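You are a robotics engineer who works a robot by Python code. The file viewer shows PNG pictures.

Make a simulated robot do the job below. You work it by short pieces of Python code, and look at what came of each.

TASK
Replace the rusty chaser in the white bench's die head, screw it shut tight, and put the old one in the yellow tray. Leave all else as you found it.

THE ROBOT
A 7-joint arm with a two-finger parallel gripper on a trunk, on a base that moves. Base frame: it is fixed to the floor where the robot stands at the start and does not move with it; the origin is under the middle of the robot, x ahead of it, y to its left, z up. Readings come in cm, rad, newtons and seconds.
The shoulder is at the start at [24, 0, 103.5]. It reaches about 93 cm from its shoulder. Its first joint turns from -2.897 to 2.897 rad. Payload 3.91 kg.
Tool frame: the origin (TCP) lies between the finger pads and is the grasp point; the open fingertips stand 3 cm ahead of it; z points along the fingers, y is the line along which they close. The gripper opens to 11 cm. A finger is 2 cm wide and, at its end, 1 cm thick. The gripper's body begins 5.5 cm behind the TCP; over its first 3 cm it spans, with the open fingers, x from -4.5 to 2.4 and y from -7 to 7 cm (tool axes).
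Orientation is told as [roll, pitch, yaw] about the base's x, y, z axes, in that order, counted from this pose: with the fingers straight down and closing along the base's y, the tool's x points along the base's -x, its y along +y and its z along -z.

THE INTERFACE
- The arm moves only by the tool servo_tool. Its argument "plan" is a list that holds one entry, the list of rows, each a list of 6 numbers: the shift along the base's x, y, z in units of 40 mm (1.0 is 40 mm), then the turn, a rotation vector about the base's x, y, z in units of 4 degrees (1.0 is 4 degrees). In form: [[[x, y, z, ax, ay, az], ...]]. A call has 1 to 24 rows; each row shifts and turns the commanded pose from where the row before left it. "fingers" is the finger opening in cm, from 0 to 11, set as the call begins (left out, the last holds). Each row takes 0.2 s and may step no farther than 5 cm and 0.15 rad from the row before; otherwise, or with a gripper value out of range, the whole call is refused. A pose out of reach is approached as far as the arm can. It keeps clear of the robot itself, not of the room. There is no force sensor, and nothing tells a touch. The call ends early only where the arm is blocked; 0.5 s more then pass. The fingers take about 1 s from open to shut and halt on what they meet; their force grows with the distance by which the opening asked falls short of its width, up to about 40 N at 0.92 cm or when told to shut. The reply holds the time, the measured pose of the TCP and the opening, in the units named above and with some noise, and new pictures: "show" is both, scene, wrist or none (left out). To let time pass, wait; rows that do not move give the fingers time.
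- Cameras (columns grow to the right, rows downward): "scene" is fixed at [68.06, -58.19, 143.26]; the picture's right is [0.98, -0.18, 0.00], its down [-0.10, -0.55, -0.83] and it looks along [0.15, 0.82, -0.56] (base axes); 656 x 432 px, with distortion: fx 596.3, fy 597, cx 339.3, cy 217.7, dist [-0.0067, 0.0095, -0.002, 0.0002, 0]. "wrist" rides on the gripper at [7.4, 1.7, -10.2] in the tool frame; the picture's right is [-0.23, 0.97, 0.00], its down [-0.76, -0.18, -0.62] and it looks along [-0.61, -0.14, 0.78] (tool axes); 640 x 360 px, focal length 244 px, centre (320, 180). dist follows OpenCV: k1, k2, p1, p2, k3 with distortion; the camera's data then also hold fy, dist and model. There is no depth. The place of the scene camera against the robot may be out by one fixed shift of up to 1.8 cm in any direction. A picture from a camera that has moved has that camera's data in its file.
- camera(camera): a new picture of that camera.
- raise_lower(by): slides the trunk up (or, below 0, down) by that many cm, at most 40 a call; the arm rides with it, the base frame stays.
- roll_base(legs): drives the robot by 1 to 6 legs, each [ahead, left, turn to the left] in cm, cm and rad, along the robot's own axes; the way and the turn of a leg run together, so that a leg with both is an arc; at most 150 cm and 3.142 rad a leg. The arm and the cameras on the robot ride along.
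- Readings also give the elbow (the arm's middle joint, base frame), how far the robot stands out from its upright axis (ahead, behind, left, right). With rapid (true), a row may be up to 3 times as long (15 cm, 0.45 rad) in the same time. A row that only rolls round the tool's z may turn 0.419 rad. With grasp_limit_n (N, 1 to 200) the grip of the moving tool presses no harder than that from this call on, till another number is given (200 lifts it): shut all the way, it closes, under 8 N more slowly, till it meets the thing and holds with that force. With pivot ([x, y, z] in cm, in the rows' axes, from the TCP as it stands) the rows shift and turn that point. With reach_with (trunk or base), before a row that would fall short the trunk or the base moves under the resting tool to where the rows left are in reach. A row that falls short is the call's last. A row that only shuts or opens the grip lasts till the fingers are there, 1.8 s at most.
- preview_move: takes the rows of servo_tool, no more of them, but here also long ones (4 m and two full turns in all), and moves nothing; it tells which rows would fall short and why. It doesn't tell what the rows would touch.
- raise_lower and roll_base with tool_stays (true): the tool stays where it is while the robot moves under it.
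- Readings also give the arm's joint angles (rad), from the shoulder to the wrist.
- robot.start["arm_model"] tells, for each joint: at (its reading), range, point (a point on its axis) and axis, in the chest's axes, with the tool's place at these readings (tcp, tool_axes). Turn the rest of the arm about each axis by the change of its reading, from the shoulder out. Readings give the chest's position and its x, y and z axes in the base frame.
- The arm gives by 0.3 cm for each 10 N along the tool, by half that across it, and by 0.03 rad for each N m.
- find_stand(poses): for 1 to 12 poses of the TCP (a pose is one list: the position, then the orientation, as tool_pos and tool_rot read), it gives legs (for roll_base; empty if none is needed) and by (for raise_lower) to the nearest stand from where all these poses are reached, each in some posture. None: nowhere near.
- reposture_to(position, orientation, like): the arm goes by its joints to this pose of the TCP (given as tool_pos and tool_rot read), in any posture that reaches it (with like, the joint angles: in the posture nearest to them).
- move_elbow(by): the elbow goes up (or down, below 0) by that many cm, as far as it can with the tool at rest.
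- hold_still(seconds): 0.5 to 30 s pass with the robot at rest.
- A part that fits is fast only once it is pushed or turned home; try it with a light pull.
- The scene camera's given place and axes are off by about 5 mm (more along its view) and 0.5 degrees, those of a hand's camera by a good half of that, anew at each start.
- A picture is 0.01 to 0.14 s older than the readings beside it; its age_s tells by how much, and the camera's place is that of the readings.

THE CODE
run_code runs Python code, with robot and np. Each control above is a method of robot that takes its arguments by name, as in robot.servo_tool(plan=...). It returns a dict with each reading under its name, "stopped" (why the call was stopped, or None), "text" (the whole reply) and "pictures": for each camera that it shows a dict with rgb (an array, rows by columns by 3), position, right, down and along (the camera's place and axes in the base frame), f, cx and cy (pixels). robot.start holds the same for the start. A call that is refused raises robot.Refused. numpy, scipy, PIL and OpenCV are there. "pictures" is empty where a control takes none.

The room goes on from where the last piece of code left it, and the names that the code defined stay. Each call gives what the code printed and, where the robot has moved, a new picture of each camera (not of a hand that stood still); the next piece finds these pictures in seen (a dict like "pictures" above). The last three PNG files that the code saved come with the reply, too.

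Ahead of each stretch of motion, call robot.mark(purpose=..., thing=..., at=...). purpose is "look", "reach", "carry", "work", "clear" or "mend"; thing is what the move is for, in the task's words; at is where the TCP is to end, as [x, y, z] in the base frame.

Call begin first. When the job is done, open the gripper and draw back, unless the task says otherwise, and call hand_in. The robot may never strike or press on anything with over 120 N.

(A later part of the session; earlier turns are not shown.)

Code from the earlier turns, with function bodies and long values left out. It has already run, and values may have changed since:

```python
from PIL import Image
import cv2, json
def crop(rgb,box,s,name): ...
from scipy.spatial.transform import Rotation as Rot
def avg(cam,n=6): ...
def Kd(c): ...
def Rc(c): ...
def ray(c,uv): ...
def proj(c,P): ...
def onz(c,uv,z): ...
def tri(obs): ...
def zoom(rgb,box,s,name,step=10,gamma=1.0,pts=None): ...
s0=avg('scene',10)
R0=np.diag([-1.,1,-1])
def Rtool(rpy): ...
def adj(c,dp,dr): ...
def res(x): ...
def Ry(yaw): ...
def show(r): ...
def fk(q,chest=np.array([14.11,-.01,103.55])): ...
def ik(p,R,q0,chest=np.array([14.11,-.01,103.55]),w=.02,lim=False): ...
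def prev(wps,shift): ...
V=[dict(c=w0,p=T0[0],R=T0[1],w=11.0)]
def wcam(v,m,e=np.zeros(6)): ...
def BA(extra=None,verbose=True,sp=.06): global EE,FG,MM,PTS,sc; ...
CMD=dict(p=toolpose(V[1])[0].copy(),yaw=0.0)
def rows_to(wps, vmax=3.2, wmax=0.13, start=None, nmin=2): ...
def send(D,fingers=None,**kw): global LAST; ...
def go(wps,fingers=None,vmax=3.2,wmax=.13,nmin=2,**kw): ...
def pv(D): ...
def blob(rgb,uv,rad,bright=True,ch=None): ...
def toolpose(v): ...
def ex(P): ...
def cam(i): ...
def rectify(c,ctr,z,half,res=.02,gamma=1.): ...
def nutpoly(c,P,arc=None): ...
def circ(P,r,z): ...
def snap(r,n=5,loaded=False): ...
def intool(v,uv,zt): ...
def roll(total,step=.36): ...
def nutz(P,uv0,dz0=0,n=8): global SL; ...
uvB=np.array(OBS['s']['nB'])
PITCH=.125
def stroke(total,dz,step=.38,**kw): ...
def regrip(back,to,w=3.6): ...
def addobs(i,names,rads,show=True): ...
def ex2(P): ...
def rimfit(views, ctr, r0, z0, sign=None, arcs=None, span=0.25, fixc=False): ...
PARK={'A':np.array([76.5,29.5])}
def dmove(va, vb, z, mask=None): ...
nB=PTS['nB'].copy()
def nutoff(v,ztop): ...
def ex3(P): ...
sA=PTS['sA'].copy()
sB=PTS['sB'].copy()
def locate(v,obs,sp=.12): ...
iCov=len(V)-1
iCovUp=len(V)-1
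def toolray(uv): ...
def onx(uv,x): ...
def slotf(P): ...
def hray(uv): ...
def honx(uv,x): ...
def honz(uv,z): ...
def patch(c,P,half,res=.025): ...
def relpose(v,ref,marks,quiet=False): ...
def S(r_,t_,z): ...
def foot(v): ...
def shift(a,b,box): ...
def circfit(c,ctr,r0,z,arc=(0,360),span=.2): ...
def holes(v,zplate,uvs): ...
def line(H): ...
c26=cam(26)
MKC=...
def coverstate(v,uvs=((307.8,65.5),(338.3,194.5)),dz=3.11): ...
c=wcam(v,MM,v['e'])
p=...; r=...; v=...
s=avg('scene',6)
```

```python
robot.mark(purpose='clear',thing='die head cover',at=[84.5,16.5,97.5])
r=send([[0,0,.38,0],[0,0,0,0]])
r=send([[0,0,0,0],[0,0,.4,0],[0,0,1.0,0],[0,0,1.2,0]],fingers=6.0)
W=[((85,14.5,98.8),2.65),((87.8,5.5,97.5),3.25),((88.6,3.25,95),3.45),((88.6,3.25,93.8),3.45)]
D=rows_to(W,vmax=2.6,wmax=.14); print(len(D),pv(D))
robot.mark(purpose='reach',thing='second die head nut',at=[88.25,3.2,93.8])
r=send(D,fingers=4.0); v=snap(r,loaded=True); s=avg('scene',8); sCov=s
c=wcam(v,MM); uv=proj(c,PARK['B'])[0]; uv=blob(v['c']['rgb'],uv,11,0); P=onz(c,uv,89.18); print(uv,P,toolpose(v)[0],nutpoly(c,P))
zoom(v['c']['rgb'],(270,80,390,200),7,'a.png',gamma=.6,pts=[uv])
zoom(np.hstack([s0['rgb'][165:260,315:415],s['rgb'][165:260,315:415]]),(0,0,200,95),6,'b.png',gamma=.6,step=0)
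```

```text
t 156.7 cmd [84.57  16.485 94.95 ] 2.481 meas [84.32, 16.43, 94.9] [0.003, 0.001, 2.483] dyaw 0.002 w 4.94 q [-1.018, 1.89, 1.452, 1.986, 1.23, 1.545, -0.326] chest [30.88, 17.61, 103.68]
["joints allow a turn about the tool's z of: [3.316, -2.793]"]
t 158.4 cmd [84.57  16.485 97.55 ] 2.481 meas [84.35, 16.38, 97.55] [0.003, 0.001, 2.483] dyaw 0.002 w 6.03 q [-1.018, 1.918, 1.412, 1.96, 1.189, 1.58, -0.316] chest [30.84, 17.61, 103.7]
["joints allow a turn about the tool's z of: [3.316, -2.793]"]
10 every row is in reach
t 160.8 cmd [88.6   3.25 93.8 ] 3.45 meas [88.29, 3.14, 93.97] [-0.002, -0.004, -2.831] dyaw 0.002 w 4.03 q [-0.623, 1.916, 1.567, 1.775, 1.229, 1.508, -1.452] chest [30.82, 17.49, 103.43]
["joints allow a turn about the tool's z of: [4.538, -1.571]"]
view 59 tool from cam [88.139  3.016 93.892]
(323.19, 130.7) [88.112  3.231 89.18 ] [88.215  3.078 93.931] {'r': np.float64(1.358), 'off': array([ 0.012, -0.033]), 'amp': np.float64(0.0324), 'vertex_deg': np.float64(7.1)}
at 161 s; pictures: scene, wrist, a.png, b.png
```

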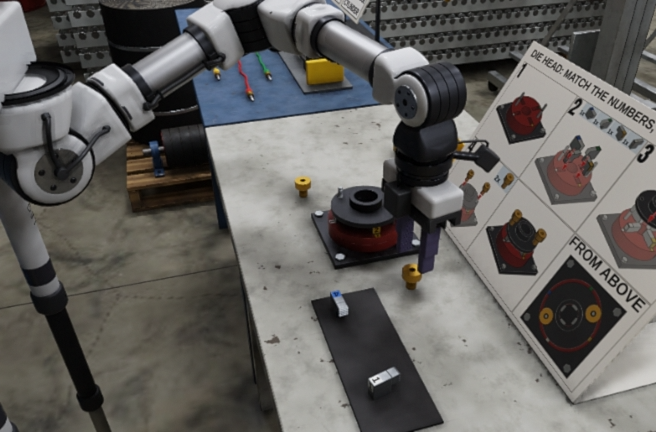

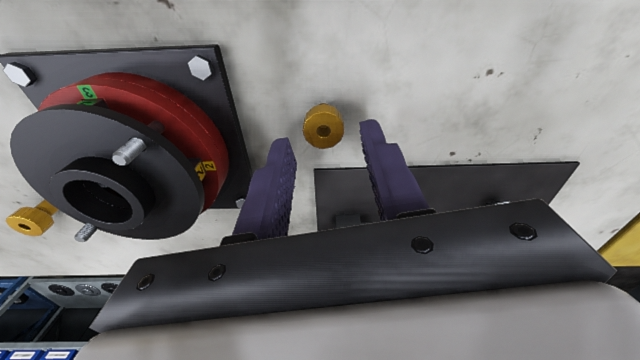

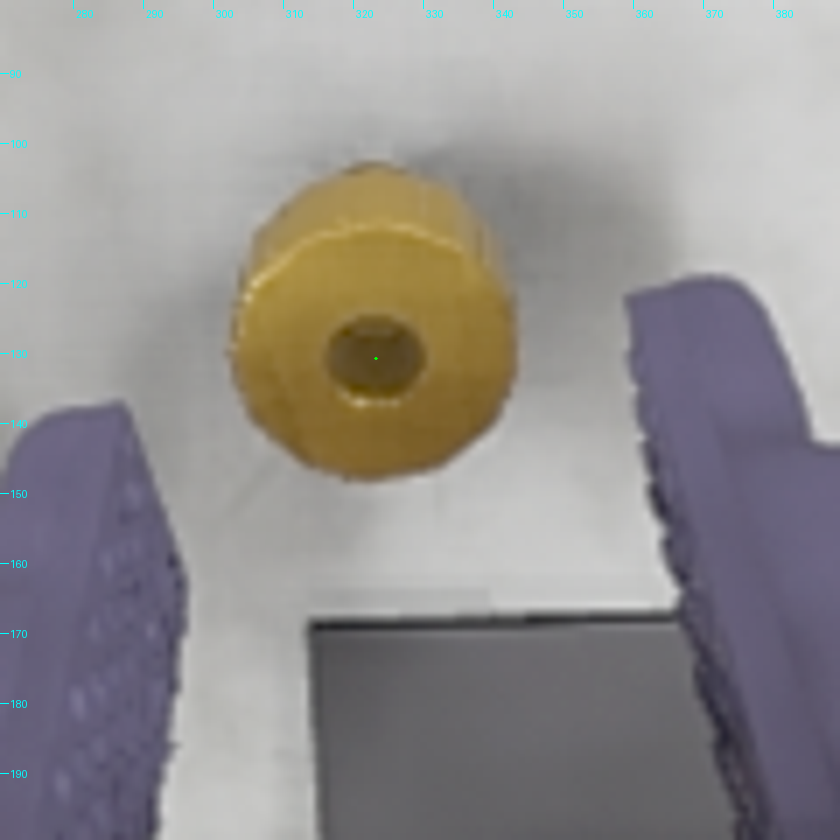

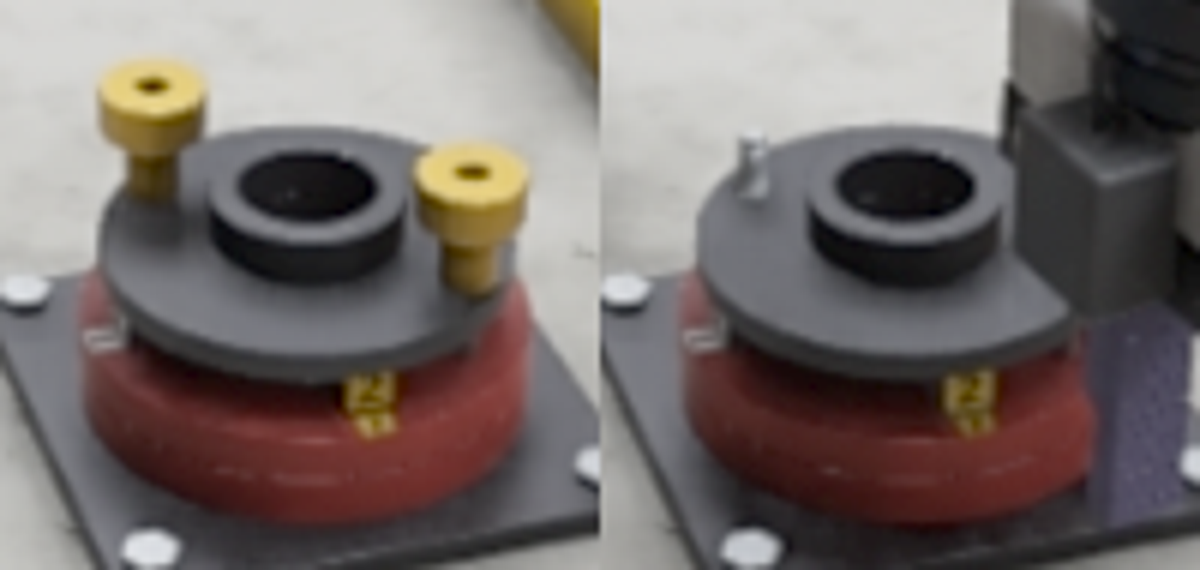

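```python
p,R=toolpose(v); T=CMD['p']+np.r_[(P-p)[:2]*.8,0]; T[2]=90.85
robot.mark(purpose='reach',thing='second die head nut',at=[P[0],P[1],90.98])
r=go([(T,3.49)],vmax=1.4,fingers=3.6); v=snap(r,loaded=True)
c=wcam(v,MM); p,R=toolpose(v); uv=blob(v['c']['rgb'],(326.6,153.8),12,0); uv=blob(v['c']['rgb'],uv,12,0); P=onz(c,uv,89.18); print(uv,P-p,nutpoly(c,P))
zoom(v['c']['rgb'],(270,90,390,210),7,'a.png',gamma=.6,pts=[uv])
```

```text
t 162.3 cmd [88.518  3.372 90.85 ] 3.49 meas [88.11, 3.25, 90.96] [-0.001, -0.003, -2.795] dyaw -0.002 w 3.63 q [-0.625, 1.866, 1.606, 1.801, 1.286, 1.475, -1.501] chest [30.88, 17.55, 103.7]
["joints allow a turn about the tool's z of: [4.538, -1.571]"]
view 60 tool from cam [88.174  3.33  90.905]
(326.62, 154.82) [-0.048 -0.016 -1.753] {'r': np.float64(1.339), 'off': array([-0.013,  0.03 ]), 'amp': np.float64(0.009), 'vertex_deg': np.float64(15.7)}
at 162 s; pictures: scene, wrist, a.png
```

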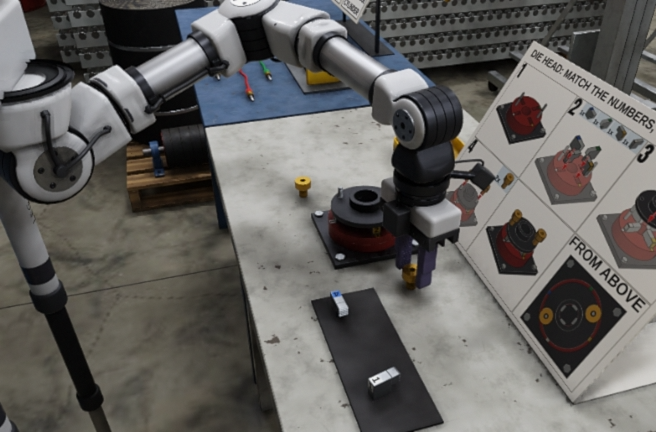

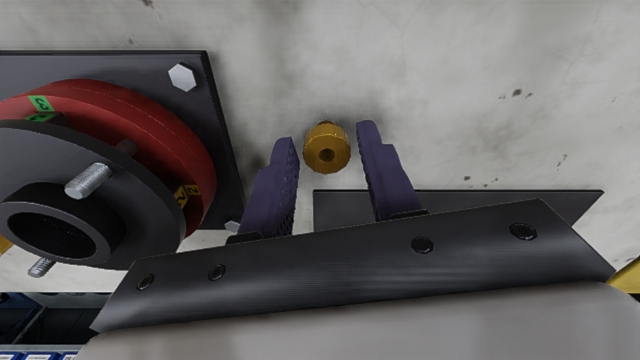

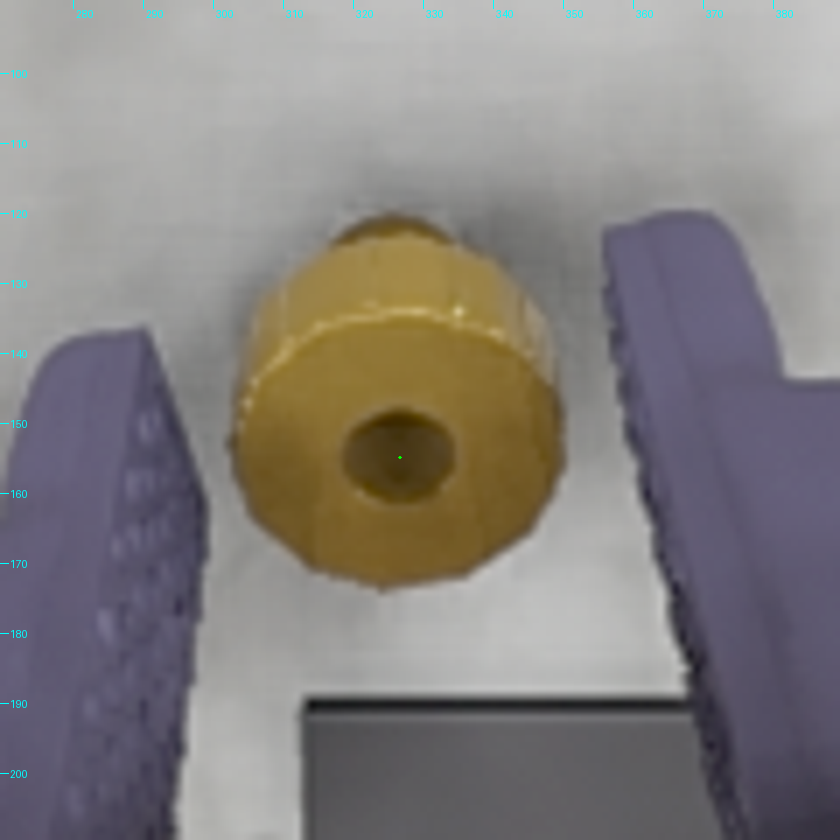

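```python
robot.mark(purpose='work',thing='second die head nut',at=CMD['p'].tolist())
r=send([[0,0,0,0]],fingers=0); v=snap(r,loaded=True); iNB=len(V)-1; nutoff(v,0)
if 2.5<r['gripper_width']<2.8:
    p=CMD['p'].copy()
    W=[((p[0],p[1],94.5),3.75),((88.4,5.5,98.5),4.2),((87.95,12,100),4.8),((87.87,13.68,99.6),5.0),((87.87,13.68,98.8),5.0)]
    D=rows_to(W,vmax=2.4,wmax=.145); print(len(D),pv(D))
    robot.mark(purpose='carry',thing='second die head nut onto its stud',at=[87.82,13.76,97.3])
    r=send(D); v=snap(r,loaded=True); s=avg('scene',6); nutoff(v,0)
    zoom(v['c']['rgb'],(170,0,470,220),4,'a.png',gamma=.6,pts=proj(wcam(v,MM),list(PTS.values())))
    zoom(s['rgb'],(360,160,430,230),12,'b.png',gamma=.6)
```

```text
t 163.0 cmd [88.518  3.372 90.85 ] 3.49 meas [88.11, 3.25, 90.94] [-0.003, -0.003, -2.788] dyaw 0.005 w 2.65 q [-0.625, 1.868, 1.607, 1.801, 1.286, 1.473, -1.51] chest [30.88, 17.55, 103.7]
["joints allow a turn about the tool's z of: [4.538, -1.571]"]
view 61 tool from cam [88.162  3.143 91.   ]
hole (327.1, 155.49) off [-0.113 -0.053]
13 every row is in reach
t 166.0 cmd [87.87 13.68 98.8 ] 5.0 meas [87.68, 13.6, 98.83] [-0.002, 0.001, -1.28] dyaw 0.003 w 2.65 q [-0.892, 1.946, 1.442, 1.824, 1.173, 1.597, -2.822] chest [30.78, 17.55, 103.51]
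["joints allow a turn about the tool's z of: [5.934, -0.175]"]
view 62 tool from cam [87.608 13.649 98.998]
hole (327.12, 155.0) off [ 0.042 -0.077]
at 166 s; pictures: scene, wrist, a.png, b.png
```

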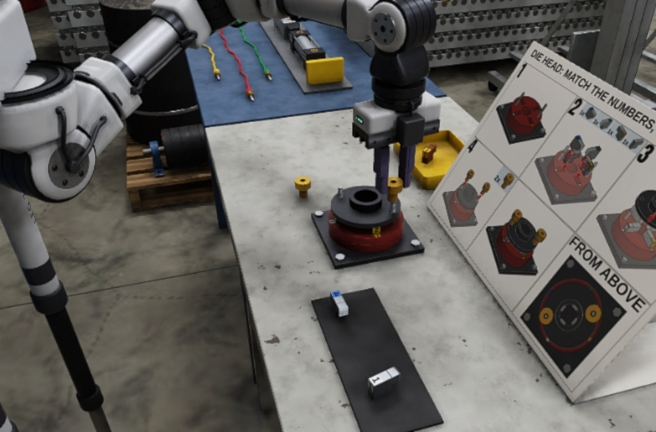

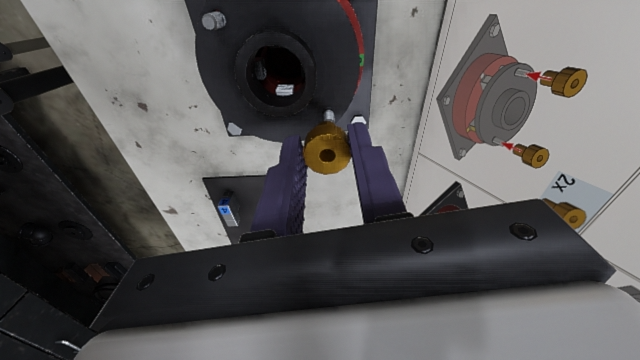

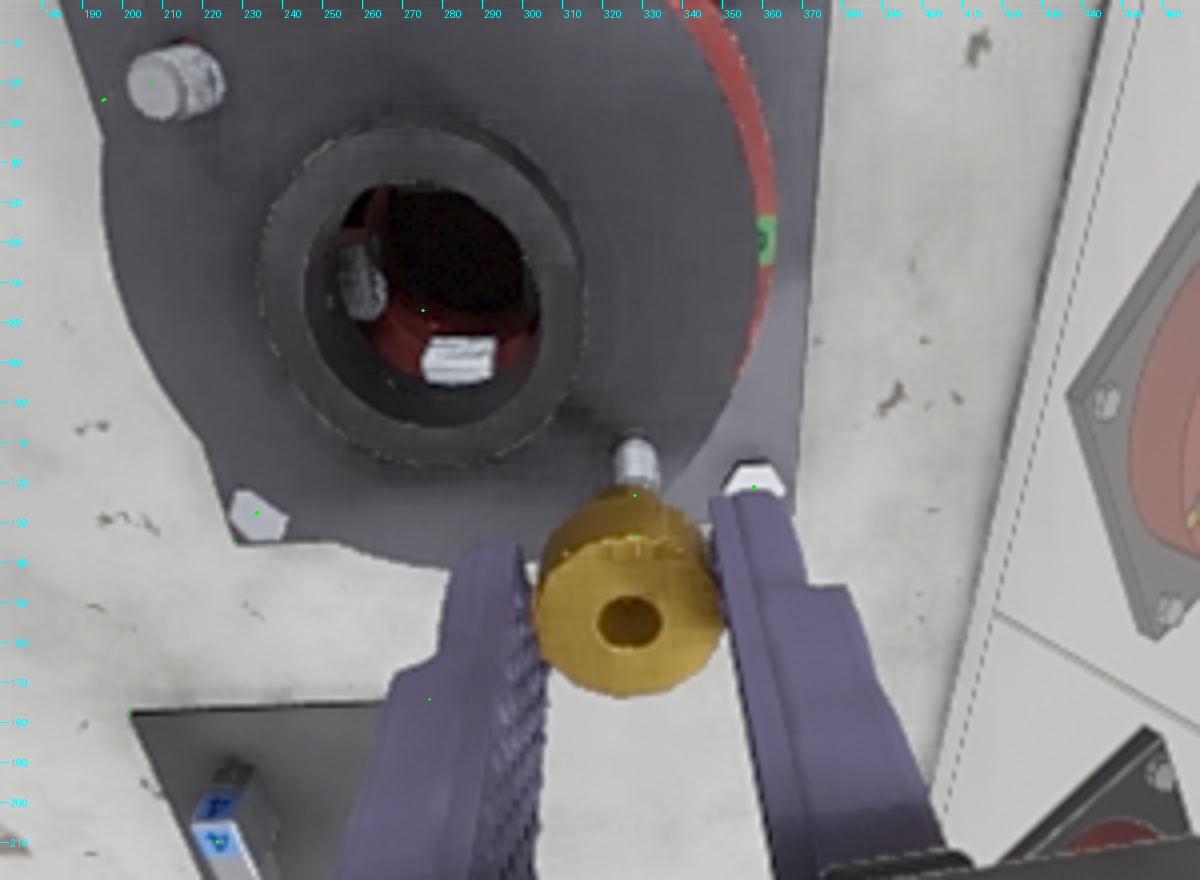

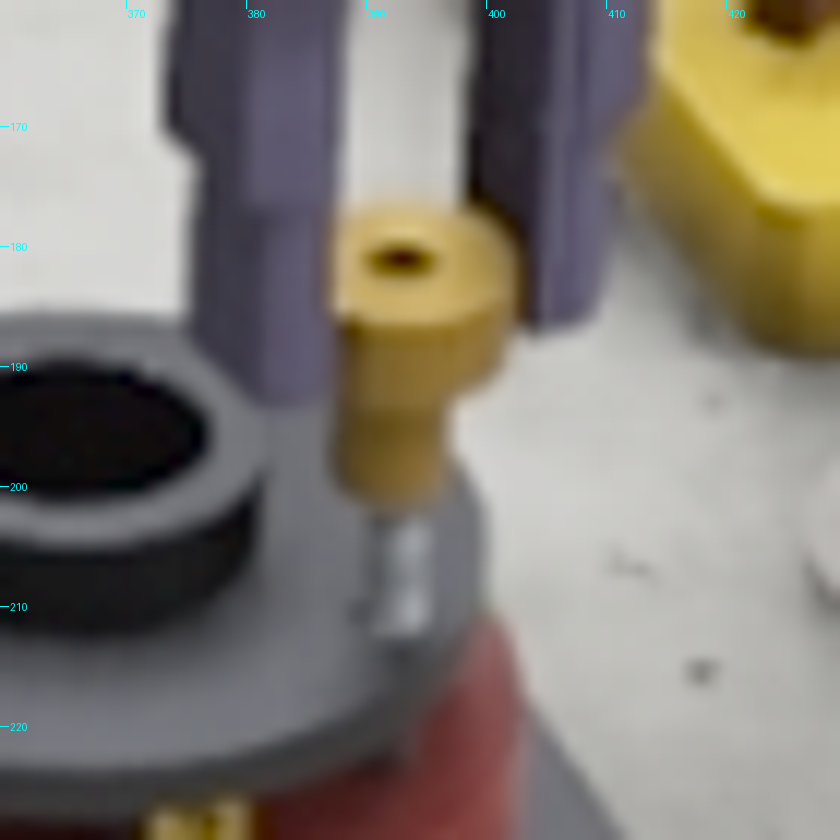

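```python
V[23]['e']=EE[23]; c23=cam(23)
MKB=[(PTS['sA'],.42),(PTS['c1'],1.2),(PTS['c2'],.9),(PTS['matA'],1.0),(onz(c23,(190,137.5),86.13),1.1),(onz(c23,(183,113),86.13),.9),(onz(c23,(224,139),87.3),.6),(onz(c23,(361,66),89.72),.4),(onz(c23,(396,106),86.13),.8)]
relpose(V[22],V[23],MKB)
def nutpos(v,refv,marks,stud,zt=1.79):
    p,R=relpose(v,refv,marks); uv=blob(v['c']['rgb'],(326.8,154.3),13,0); uv=blob(v['c']['rgb'],uv,12,0)
    c=wcam(v,MM,v['e']); P=onz(c,uv,p[2]-zt); B=P+R@[0,0,3.05]; print('hole',uv,'top-stud',(P-stud)[:2],'bottom-stud',(B-stud)[:2],'rise %.2f'%(P[2]-94.98)); return B-stud,P[2]-94.98
nutpos(V[22],V[23],MKB,sB,zt=V[22]['pose'][0][2]-94.98-.45)
d,rise=nutpos(v,V[23],MKB,sB); nutz(nB,uvB,rise)
```

```text
hand [87.816 13.797 97.16 ] rpy [ 0.005  0.001 -1.283] n 9 cc [0.98 1.   1.   0.99 0.99 0.99 0.9  0.96 1.  ] rms px 0.04
hand [87.816 13.797 97.16 ] rpy [ 0.005  0.001 -1.283] n 9 cc [0.98 1.   1.   0.99 0.99 0.99 0.9  0.96 1.  ] rms px 0.04
hole (327.04, 154.72) top-stud [0.051 0.018] bottom-stud [0.067 0.025] rise 0.45
hand [87.645 13.687 98.915] rpy [-0.004  0.    -1.277] n 9 cc [0.98 1.   1.   0.99 0.99 0.99 0.89 0.92 0.99] rms px 0.06
hole (327.12, 155.0) top-stud [-0.124 -0.155] bottom-stud [-0.135 -0.157] rise 2.15
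hole (392.98, 181.31) rise 2.026 side px -1.00
at 166 s; pictures: none, as the robot has not moved
```

```python
BB=np.array([.055,.02])
r=send([[.11,.10,-.2,0],[.05,.045,-.15,0]]); v=snap(r,loaded=True)
d,rise=nutpos(v,V[23],MKB,sB); print('net',d[:2]-BB); nutz(nB,uvB,rise)
```

```text
t 166.7 cmd [88.03  13.825 98.45 ] 5.0 meas [87.87, 13.8, 98.52] [-0.006, 0.001, -1.281] dyaw 0.002 w 2.65 q [-0.888, 1.941, 1.449, 1.819, 1.178, 1.593, -2.817] chest [30.78, 17.56, 103.51]
["joints allow a turn about the tool's z of: [5.934, -0.175]"]
view 63 tool from cam [87.837 13.718 98.661]
hand [87.868 13.753 98.63 ] rpy [-0.004  0.    -1.279] n 9 cc [0.99 1.   1.   0.99 0.99 0.99 0.93 0.86 0.99] rms px 0.09
hole (327.11, 155.01) top-stud [ 0.098 -0.09 ] bottom-stud [ 0.086 -0.092] rise 1.86
net [ 0.031 -0.112]
hole (394.28, 182.7) rise 1.790 side px 0.38
at 167 s; pictures: scene, wrist
```

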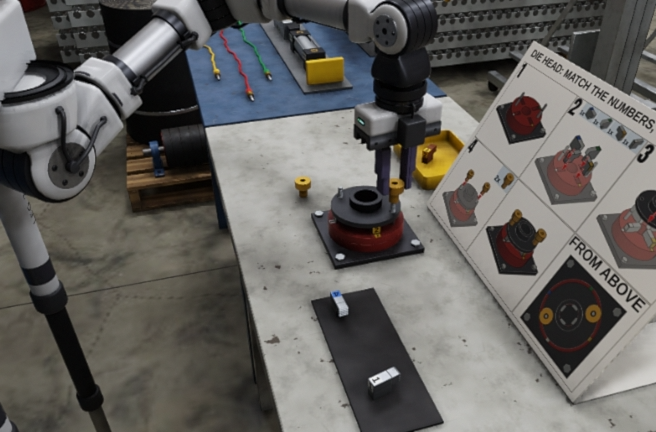

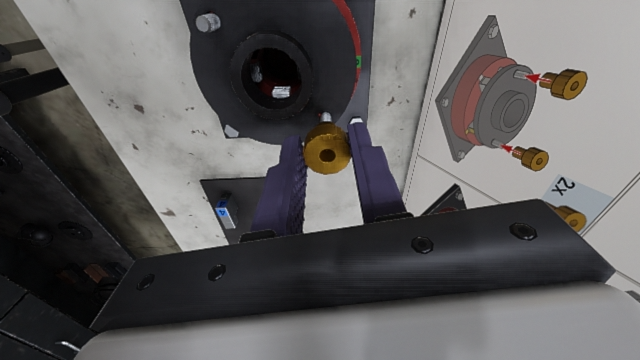

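```python
r=send([[-.02,.09,-.08,0],[0,0,-.2,0],[0,0,-.3,0],[0,0,-.22,0]]); v=snap(r,loaded=True)
d,rise=nutpos(v,V[23],MKB,sB); print('net',d[:2]-BB); nutz(nB,uvB,rise)
if rise<1.25:
    r=send([[0,0,-.25,0],[0,0,-.3,0],[0,0,-.25,0]]); v=snap(r,loaded=True)
    d,rise=nutpos(v,V[23],MKB,sB); print('net',d[:2]-BB); nutz(nB,uvB,rise)
zoom(SL['rgb'],(360,160,430,230),12,'b.png',gamma=.6)
```

```text
t 167.8 cmd [88.01  13.915 97.65 ] 5.0 meas [87.78, 13.9, 97.82] [-0.004, 0.001, -1.281] dyaw 0.002 w 2.65 q [-0.892, 1.922, 1.452, 1.831, 1.199, 1.593, -2.824] chest [30.79, 17.56, 103.51]
["joints allow a turn about the tool's z of: [5.934, -0.175]"]
view 64 tool from cam [87.825 13.799 97.879]
hand [87.816 13.871 97.828] rpy [-0.004  0.001 -1.278] n 9 cc [0.99 1.   1.   0.99 0.99 0.99 0.98 0.86 1.  ] rms px 0.04
hole (327.1, 155.02) top-stud [0.046 0.029] bottom-stud [0.034 0.028] rise 1.06
net [-0.021  0.008]
hole (393.44, 187.07) rise 1.048 side px -0.22
t 168.6 cmd [88.01  13.915 96.85 ] 5.0 meas [87.78, 13.95, 97.21] [-0.004, -0.001, -1.283] dyaw 0.000 w 2.65 q [-0.892, 1.913, 1.461, 1.836, 1.208, 1.583, -2.824] chest [30.73, 17.53, 103.54]
["joints allow a turn about the tool's z of: [5.76, -0.175]"]
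view 65 tool from cam [87.851 13.827 97.337]
hand [87.835 13.863 97.267] rpy [-0.004 -0.001 -1.279] n 9 cc [0.99 1.   1.   0.99 0.99 1.   0.86 0.86 0.99] rms px 0.06
hole (327.09, 155.05) top-stud [0.066 0.016] bottom-stud [0.057 0.009] rise 0.50
net [ 0.002 -0.011]
hole (393.42, 190.43) rise 0.478 side px -0.05
at 169 s; pictures: scene, wrist, b.png
```

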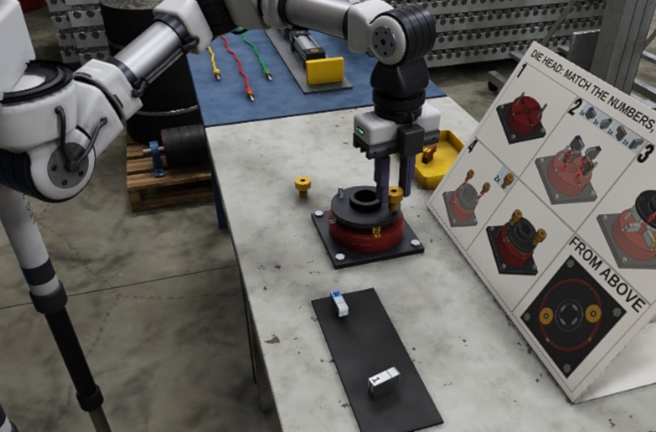

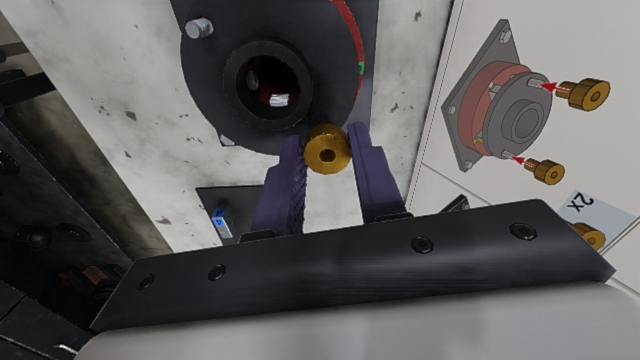

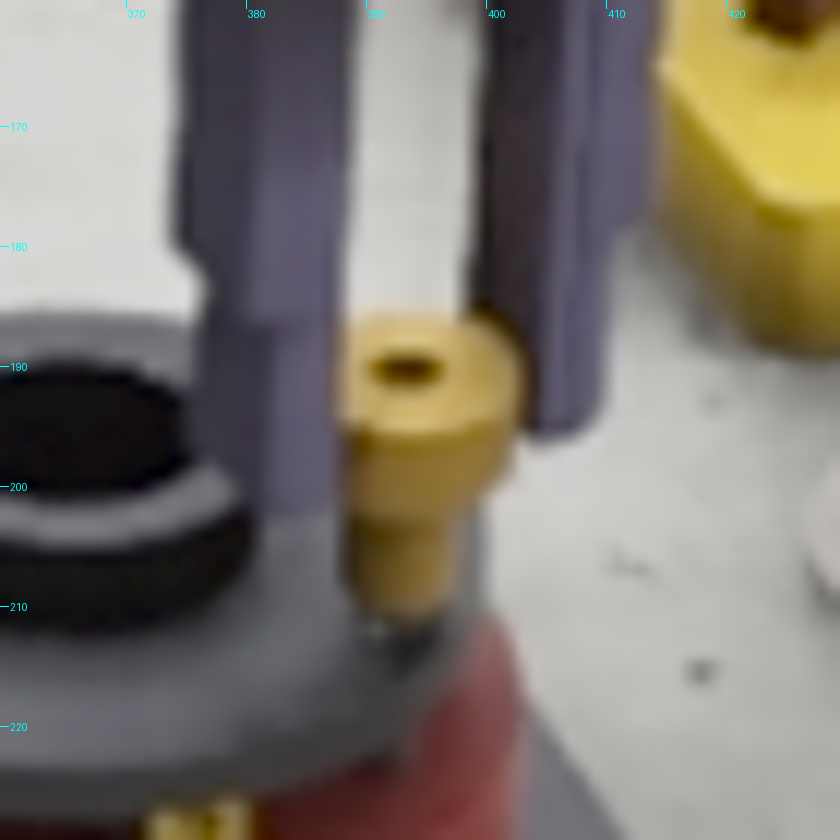

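```python
robot.mark(purpose='work',thing='second die head nut',at=[87.82,13.76,96.8])
XB=np.array([87.93,13.80])
r=send(np.vstack([[*(XB-CMD['p'][:2])*.5,0,-.1],roll(-5.66,.34)])); v=snap(r,loaded=True); nutoff(v,0); onB=5.76/2/np.pi
zoom(v['c']['rgb'],(200,20,460,230),4,'a.png',gamma=.6)
r=regrip(5.76,(*XB,96.72+.5-onB*PITCH)); v=snap(r,loaded=True)
d,rise=nutpos(v,V[23],MKB,sB); nutz(nB,uvB,.38); print('expected',.5-onB*PITCH)
zoom(SL['rgb'],(360,160,430,230),12,'b.png',gamma=.6)
```

```text
t 172.9 cmd [87.97  13.857 96.85 ] -0.76 meas [87.69, 13.82, 97.19] [-0.002, 0.0, -0.76] dyaw 0.000 w 2.65 q [-0.864, 1.752, 1.342, 1.84, 1.33, 1.738, 2.885] chest [30.77, 17.56, 103.48]
["joints allow a turn about the tool's z of: [0.0, -5.934]"]
view 66 tool from cam [87.774 13.841 97.205]
hole (326.87, 155.28) off [ 0.075 -0.067]
t 177.2 cmd [87.93  13.8   97.105] 5.0 meas [87.68, 13.57, 97.29] [0.001, -0.005, -1.281] dyaw 0.002 w 3.64 q [-0.899, 1.96, 1.489, 1.843, 1.176, 1.539, -2.815] chest [30.77, 17.55, 103.47]
["joints allow a turn about the tool's z of: [5.934, -0.175]"]
view 67 tool from cam [87.768 13.701 97.307]
hand [87.763 13.759 97.3  ] rpy [ 0.002 -0.003 -1.278] n 9 cc [0.99 1.   1.   1.   1.   1.   0.93 0.93 1.  ] rms px 0.05
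hole (328.23, 152.04) top-stud [0.053 0.115] bottom-stud [0.062 0.108] rise 0.53
hole (393.34, 191.15) rise 0.356 side px -0.09
expected 0.38540844097383536
at 177 s; pictures: scene, wrist, a.png, b.png
```

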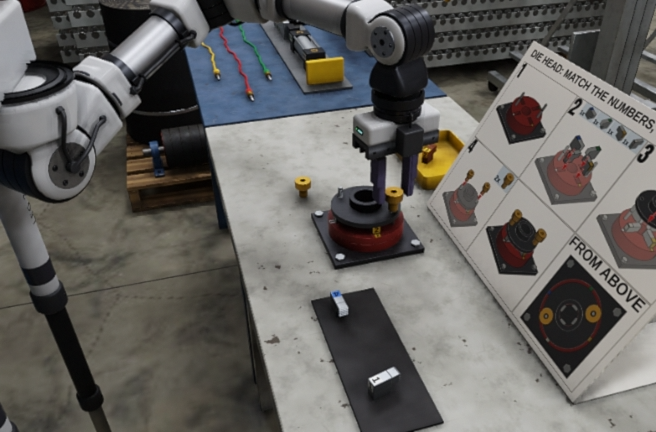

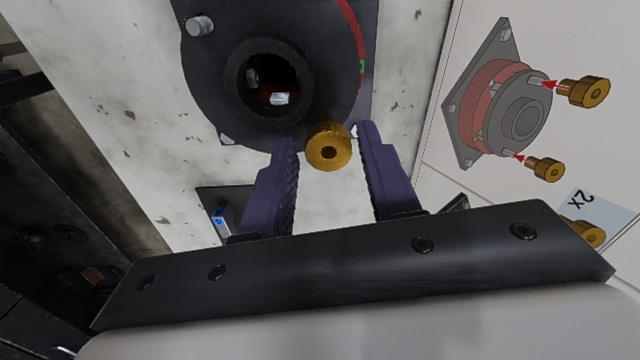

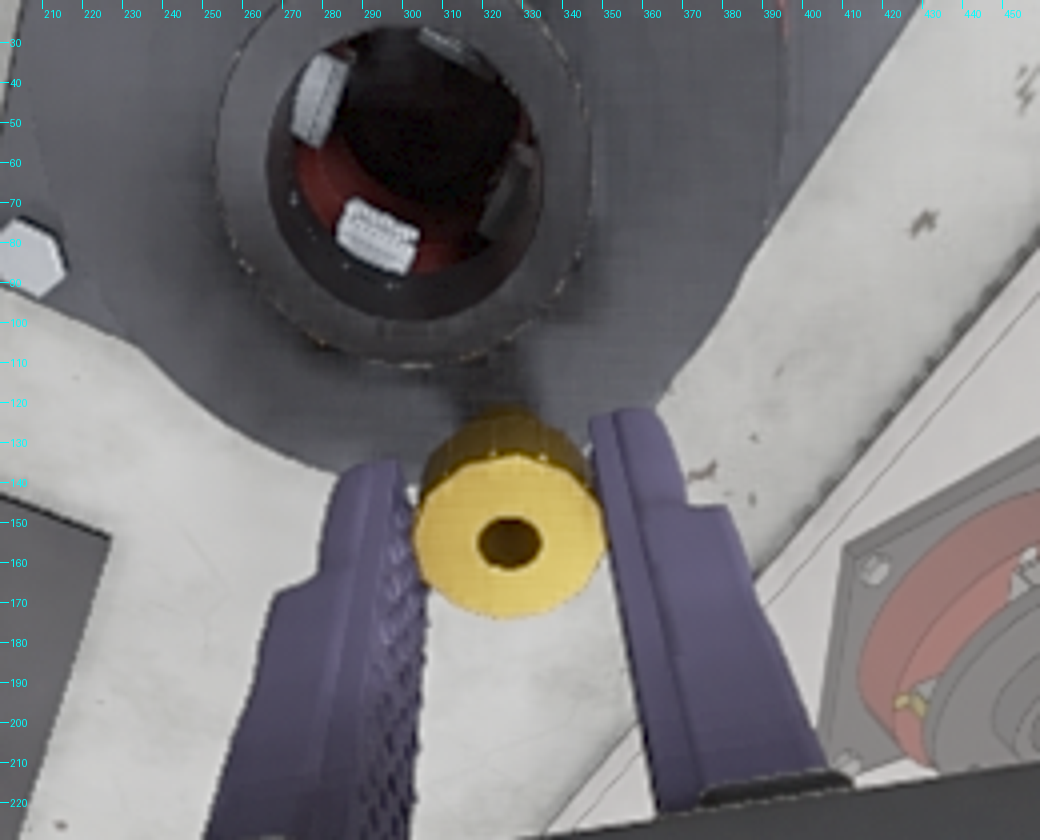

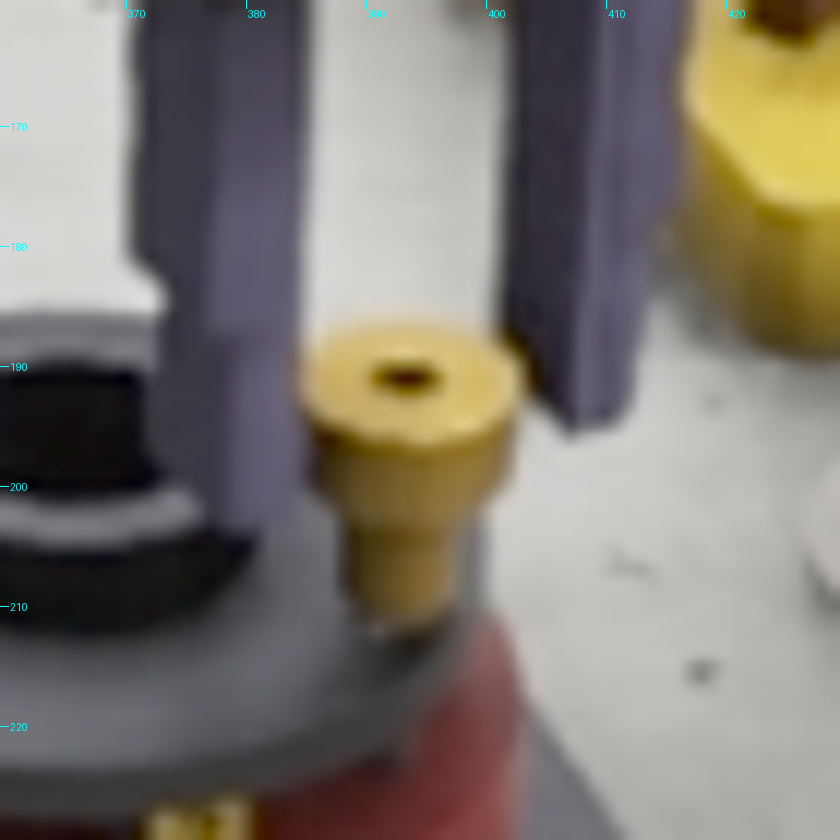

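```python
def cw(total,dz=-.1,pre=(0,0,0),step=.38):
    D0=[[0,0,0,0]] if not np.any(pre) else [[*pre,0],[0,0,0,0],[0,0,0,0]]
    return send(np.vstack([D0,[0,0,dz,-.1],roll(-total+.1,step)]),fingers=0)
XB=np.array([87.96,13.82])
pre=(*(XB-CMD['p'][:2]),-.14)
for k in range(3):
    r=cw(5.76,pre=pre); pre=(0,0,0); onB+=5.76/2/np.pi; v=snap(r,loaded=True); nutoff(v,0)
    if r['stopped']: break
    r=regrip(5.76,(*XB,96.6+.5-onB*PITCH)); v=snap(r,loaded=True); nutoff(v,0)
    rise=nutz(nB,uvB,.5-onB*PITCH); print('turns',onB,'expected',.478-onB*PITCH)
    if abs(rise-(.478-onB*PITCH))>.05 or r['stopped']: break
zoom(SL['rgb'],(360,160,430,230),12,'b.png',gamma=.6)
zoom(v['c']['rgb'],(270,90,390,210),7,'a.png',gamma=.6)
```

```text
t 181.5 cmd [87.96  13.82  96.865] -0.76 meas [87.81, 13.75, 97.03] [-0.002, -0.004, -0.762] dyaw -0.002 w 2.62 q [-0.857, 1.719, 1.321, 1.841, 1.354, 1.763, 2.878] chest [30.76, 17.53, 103.49]
["joints allow a turn about the tool's z of: [0.0, -5.934]"]
view 68 tool from cam [87.9   13.842 97.167]
hole (326.55, 153.3) off [-0.009  0.024]
t 185.8 cmd [87.96  13.82  96.871] 5.0 meas [87.69, 13.92, 96.94] [0.001, -0.004, -1.277] dyaw 0.006 w 3.64 q [-0.894, 1.925, 1.471, 1.843, 1.204, 1.562, -2.827] chest [30.76, 17.55, 103.51]
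["joints allow a turn about the tool's z of: [5.76, -0.175]"]
view 69 tool from cam [87.837 13.834 97.046]
hole (327.5, 153.79) off [0.067 0.001]
hole (393.22, 191.82) rise 0.243 side px -0.17
turns 1.8334649444186342 expected 0.2488168819476707
t 190.3 cmd [87.96  13.82  96.771] -0.76 meas [87.76, 13.77, 96.92] [-0.002, 0.002, -0.767] dyaw -0.007 w 2.64 q [-0.853, 1.707, 1.318, 1.843, 1.365, 1.775, 2.88] chest [30.65, 17.46, 103.59]
["joints allow a turn about the tool's z of: [0.0, -5.934]"]
view 70 tool from cam [87.848 13.749 96.937]
hole (326.61, 154.23) off [ 0.021 -0.017]
t 194.6 cmd [87.96  13.82  96.756] 5.0 meas [87.74, 13.78, 96.91] [0.003, -0.002, -1.286] dyaw -0.003 w 3.65 q [-0.897, 1.97, 1.504, 1.845, 1.171, 1.522, -2.808] chest [30.77, 17.49, 103.33]
["joints allow a turn about the tool's z of: [5.76, -0.175]"]
view 71 tool from cam [87.79  13.674 96.809]
hole (327.32, 154.32) off [ 0.062 -0.031]
hole (393.23, 192.44) rise 0.137 side px -0.13
turns 2.7501974166279513 expected 0.13422532292150607
t 199.0 cmd [87.96  13.82  96.656] -0.76 meas [87.87, 13.78, 96.88] [-0.003, 0.0, -0.759] dyaw 0.001 w 2.61 q [-0.859, 1.73, 1.335, 1.843, 1.349, 1.751, 2.876] chest [30.77, 17.59, 103.47]
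["joints allow a turn about the tool's z of: [0.0, -5.934]"]
view 72 tool from cam [87.814 13.729 96.8  ]
hole (326.66, 154.58) off [ 0.038 -0.037]
t 203.3 cmd [87.96  13.82  96.642] 5.0 meas [87.67, 13.75, 96.71] [0.002, -0.004, -1.28] dyaw 0.003 w 3.6 q [-0.897, 1.95, 1.489, 1.845, 1.185, 1.541, -2.82] chest [30.85, 17.52, 103.35]
["joints allow a turn about the tool's z of: [5.76, -0.175]"]
view 73 tool from cam [87.913 13.746 96.865]
hole (327.78, 153.61) off [0.084 0.014]
hole (393.13, 193.08) rise 0.029 side px -0.19
turns 3.6669298888372683 expected 0.01963376389534144
at 203 s; pictures: scene, wrist, b.png, a.png
```

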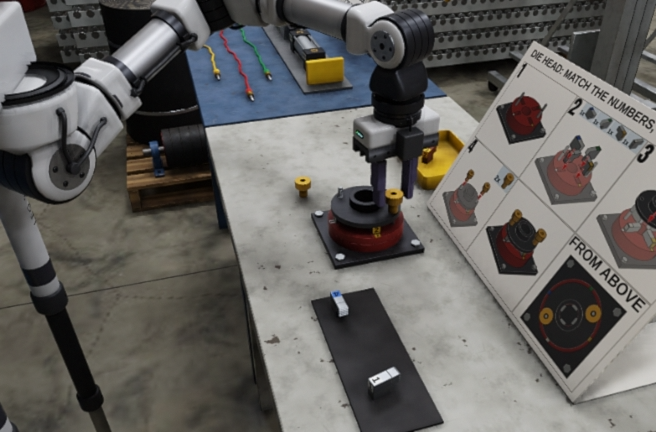

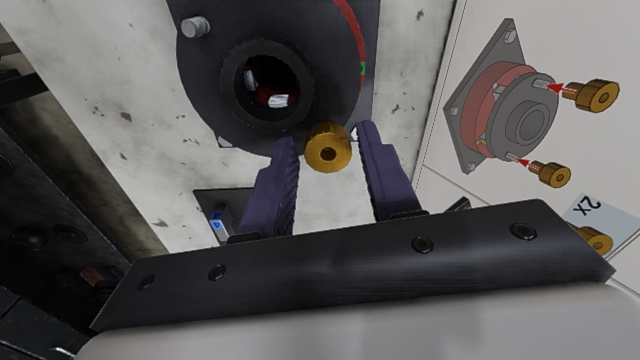

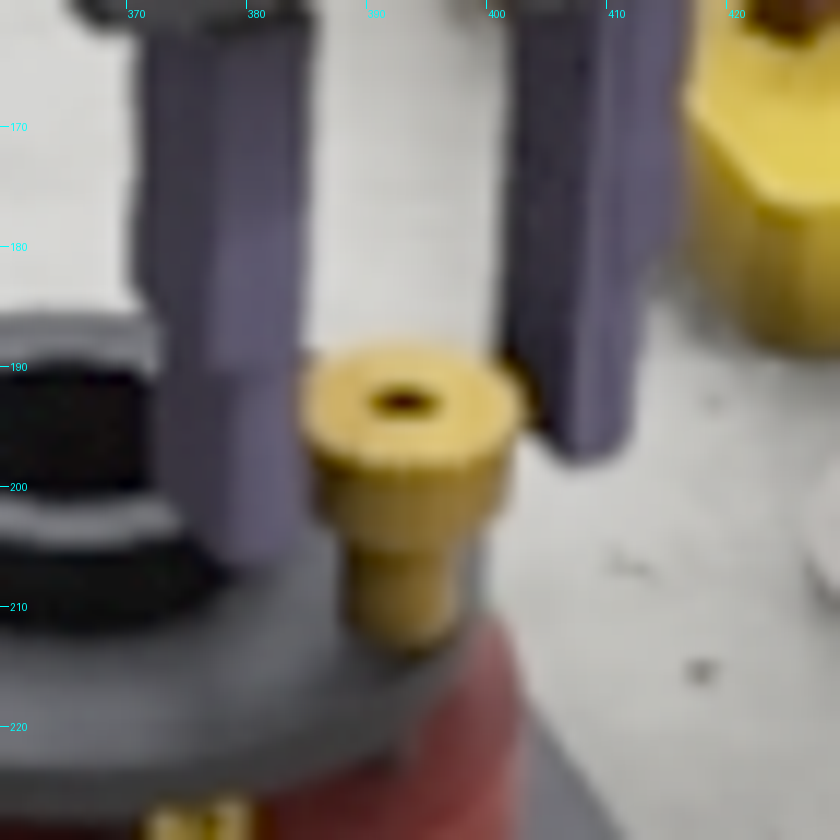

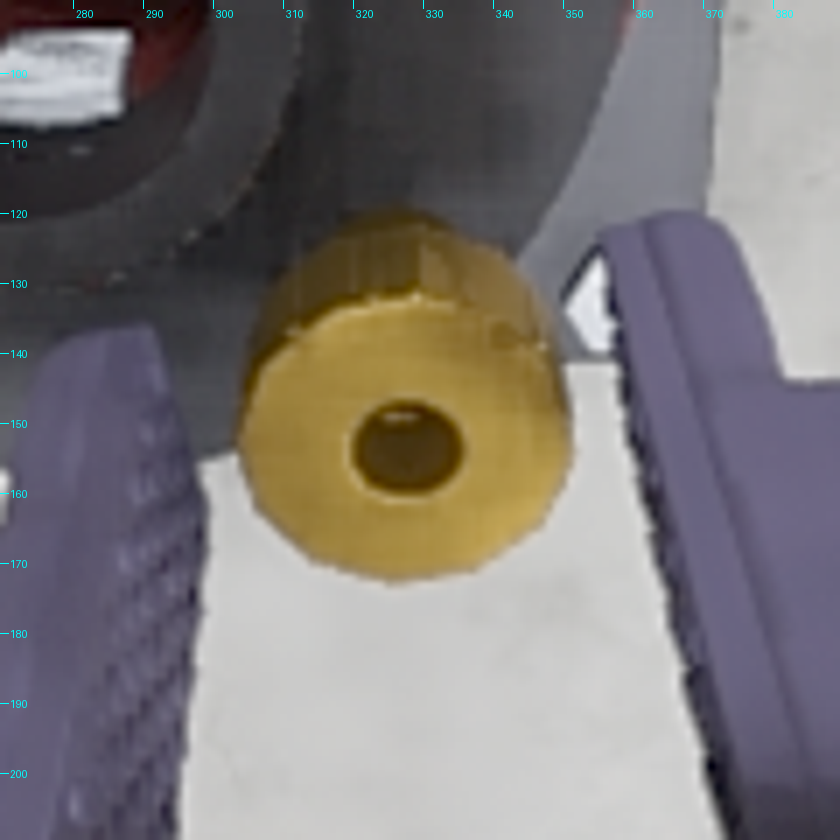

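```python
def phase(v):
    uv=blob(v['c']['rgb'],(326.8,154.3),13,0); uv=blob(v['c']['rgb'],uv,12,0); p,R=toolpose(v); c=wcam(v,MM); P=onz(c,uv,p[2]-1.79)
    yaw=Rot.from_matrix(R@R0.T).as_euler('xyz')[2]; o=nutpoly(c,P,arc=yaw)
    print('  nut vertex world %.1f, in hand %.1f, amp %.3f'%(o['vertex_deg'],(o['vertex_deg']-np.degrees(yaw))%30,o['amp']),'hole',uv)
    return o
def strip(vs,name): Image.fromarray(np.hstack([cv2.resize((255*(v['c']['rgb'][112:182,292:362]/255.)**.7).astype(np.uint8),None,fx=4.5,fy=4.5,interpolation=cv2.INTER_CUBIC) for v in vs])).save(name)
vs=[]
r=cw(1.7,dz=-.05,step=.3); v=snap(r,loaded=True); phase(v); vs.append(v)
for k in range(3):
    r=send([[0,0,0,-.13],[0,0,0,-.13]]); v=snap(r,loaded=True); phase(v); vs.append(v)
    lag=(r['tool_rot'][2]-CMD['yaw']+np.pi)%(2*np.pi)-np.pi
    if lag>.018 or r['stopped']: break
strip(vs,'a.png')
```

```text
t 206.0 cmd [87.96  13.82  96.592] 3.3 meas [87.86, 13.71, 96.82] [0.001, 0.006, -2.98] dyaw 0.003 w 2.64 q [-0.867, 1.763, 1.365, 1.847, 1.33, 1.709, -1.178] chest [30.71, 17.51, 103.75]
["joints allow a turn about the tool's z of: [4.189, -1.92]"]
view 74 tool from cam [87.802 13.692 96.822]
  nut vertex world 23.3, in hand 14.0, amp 0.024 hole (326.72, 153.64)
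t 206.7 cmd [87.96  13.82  96.592] 3.04 meas [87.85, 13.69, 96.82] [0.002, 0.007, 3.043] dyaw 0.003 w 2.64 q [-0.866, 1.745, 1.351, 1.848, 1.344, 1.723, -0.922] chest [30.72, 17.51, 103.74]
["joints allow a turn about the tool's z of: [3.84, -2.094]"]
view 75 tool from cam [87.732 13.662 96.789]
  nut vertex world 6.7, in hand 12.3, amp 0.016 hole (326.29, 153.38)
t 207.4 cmd [87.96  13.82  96.592] 2.78 meas [87.86, 13.68, 96.81] [0.004, 0.001, 2.778] dyaw -0.002 w 2.64 q [-0.869, 1.775, 1.368, 1.841, 1.318, 1.702, -0.648] chest [30.79, 17.57, 103.53]
["joints allow a turn about the tool's z of: [3.665, -2.443]"]
view 76 tool from cam [87.798 13.735 96.737]
  nut vertex world 22.2, in hand 12.9, amp 0.018 hole (326.13, 153.42)
t 208.2 cmd [87.96  13.82  96.592] 2.52 meas [87.85, 13.67, 96.81] [0.001, 0.006, 2.525] dyaw 0.005 w 2.64 q [-0.866, 1.756, 1.354, 1.845, 1.332, 1.719, -0.401] chest [30.81, 17.58, 103.53]
["joints allow a turn about the tool's z of: [3.316, -2.618]"]
view 77 tool from cam [87.766 13.72  96.921]
  nut vertex world 8.9, in hand 14.2, amp 0.019 hole (326.04, 153.43)
at 208 s; pictures: scene, wrist, a.png
```

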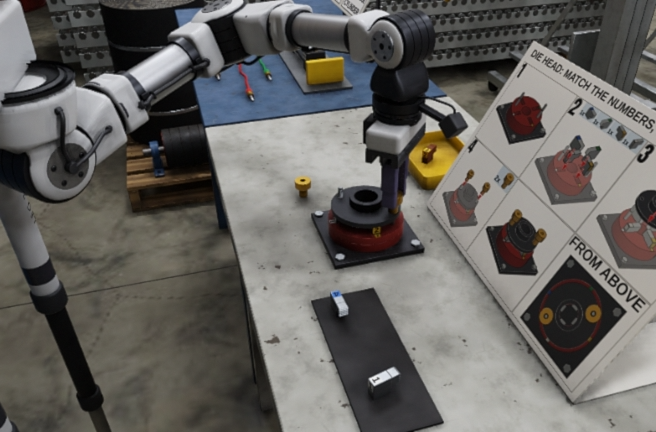

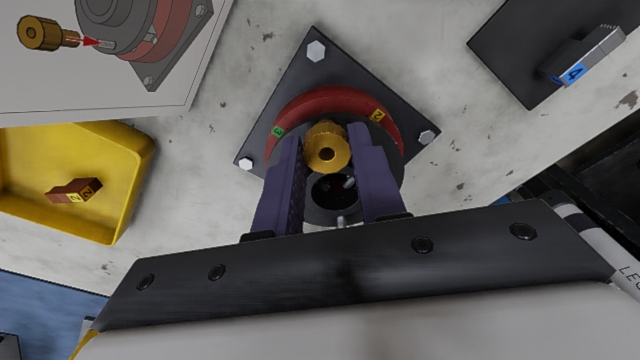

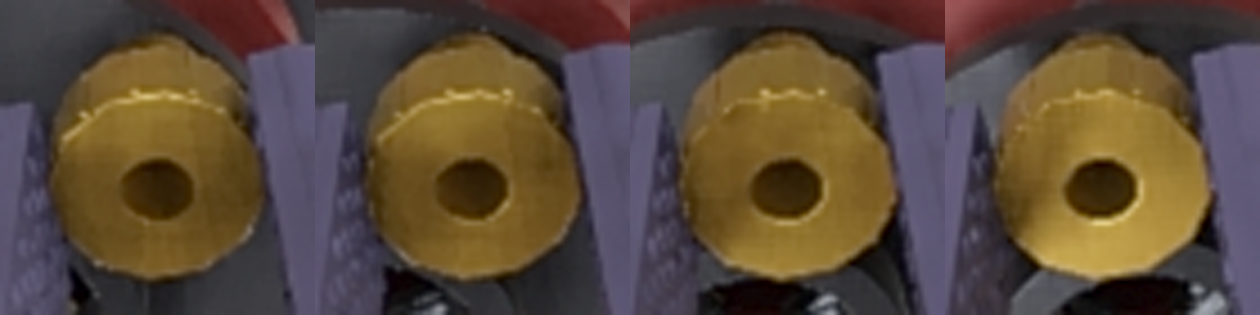

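```python
def tighten(n,stepa=.26):
    vs=[]
    for k in range(n):
        r=send([[0,0,0,-stepa/2],[0,0,0,-stepa/2]]); v=snap(r,loaded=True); o=phase(v); vs.append(v)
        lag=(r['tool_rot'][2]-CMD['yaw']+np.pi)%(2*np.pi)-np.pi; ih=(o['vertex_deg']-np.degrees(r['tool_rot'][2]))%30
        if lag>.015 or r['stopped'] or abs(ih-13.5)>6: break
    return vs
vs=tighten(6); strip(vs[-4:],'a.png'); v=vs[-1]
```

```text
t 208.9 cmd [87.96  13.82  96.592] 2.26 meas [87.84, 13.66, 96.8] [0.0, 0.001, 2.265] dyaw 0.005 w 2.64 q [-0.859, 1.74, 1.344, 1.843, 1.344, 1.74, -0.143] chest [30.8, 17.57, 103.53]
["joints allow a turn about the tool's z of: [3.142, -2.967]"]
view 78 tool from cam [87.671 13.727 96.815]
  nut vertex world 25.2, in hand 15.5, amp 0.018 hole (326.0, 153.44)
t 209.6 cmd [87.96  13.82  96.592] 2.0 meas [87.81, 13.68, 96.8] [0.0, 0.004, 2.008] dyaw 0.008 w 2.63 q [-0.869, 1.772, 1.363, 1.845, 1.319, 1.707, 0.119] chest [30.82, 17.53, 103.5]
["joints allow a turn about the tool's z of: [2.793, -3.142]"]
view 79 tool from cam [87.756 13.817 96.738]
  nut vertex world 12.3, in hand 17.2, amp 0.020 hole (326.0, 153.29)
t 210.4 cmd [87.96  13.82  96.592] 1.74 meas [87.81, 13.73, 96.8] [0.002, 0.007, 1.751] dyaw 0.011 w 2.63 q [-0.866, 1.752, 1.351, 1.841, 1.332, 1.726, 0.374] chest [30.79, 17.51, 103.5]
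["joints allow a turn about the tool's z of: [2.618, -3.491]"]
view 80 tool from cam [87.681 13.867 96.802]
  nut vertex world 28.7, in hand 18.3, amp 0.019 hole (326.01, 152.53)
t 211.2 cmd [87.96  13.82  96.592] 1.48 meas [87.9, 13.73, 96.7] [-0.003, 0.006, 1.498] dyaw 0.018 w 2.64 q [-0.873, 1.789, 1.375, 1.841, 1.306, 1.693, 0.637] chest [30.77, 17.49, 103.43]
["joints allow a turn about the tool's z of: [2.269, -3.665]"]
view 81 tool from cam [87.806 13.976 96.743]
  nut vertex world 19.1, in hand 23.2, amp 0.018 hole (325.75, 151.76)
at 211 s; pictures: scene, wrist, a.png
```

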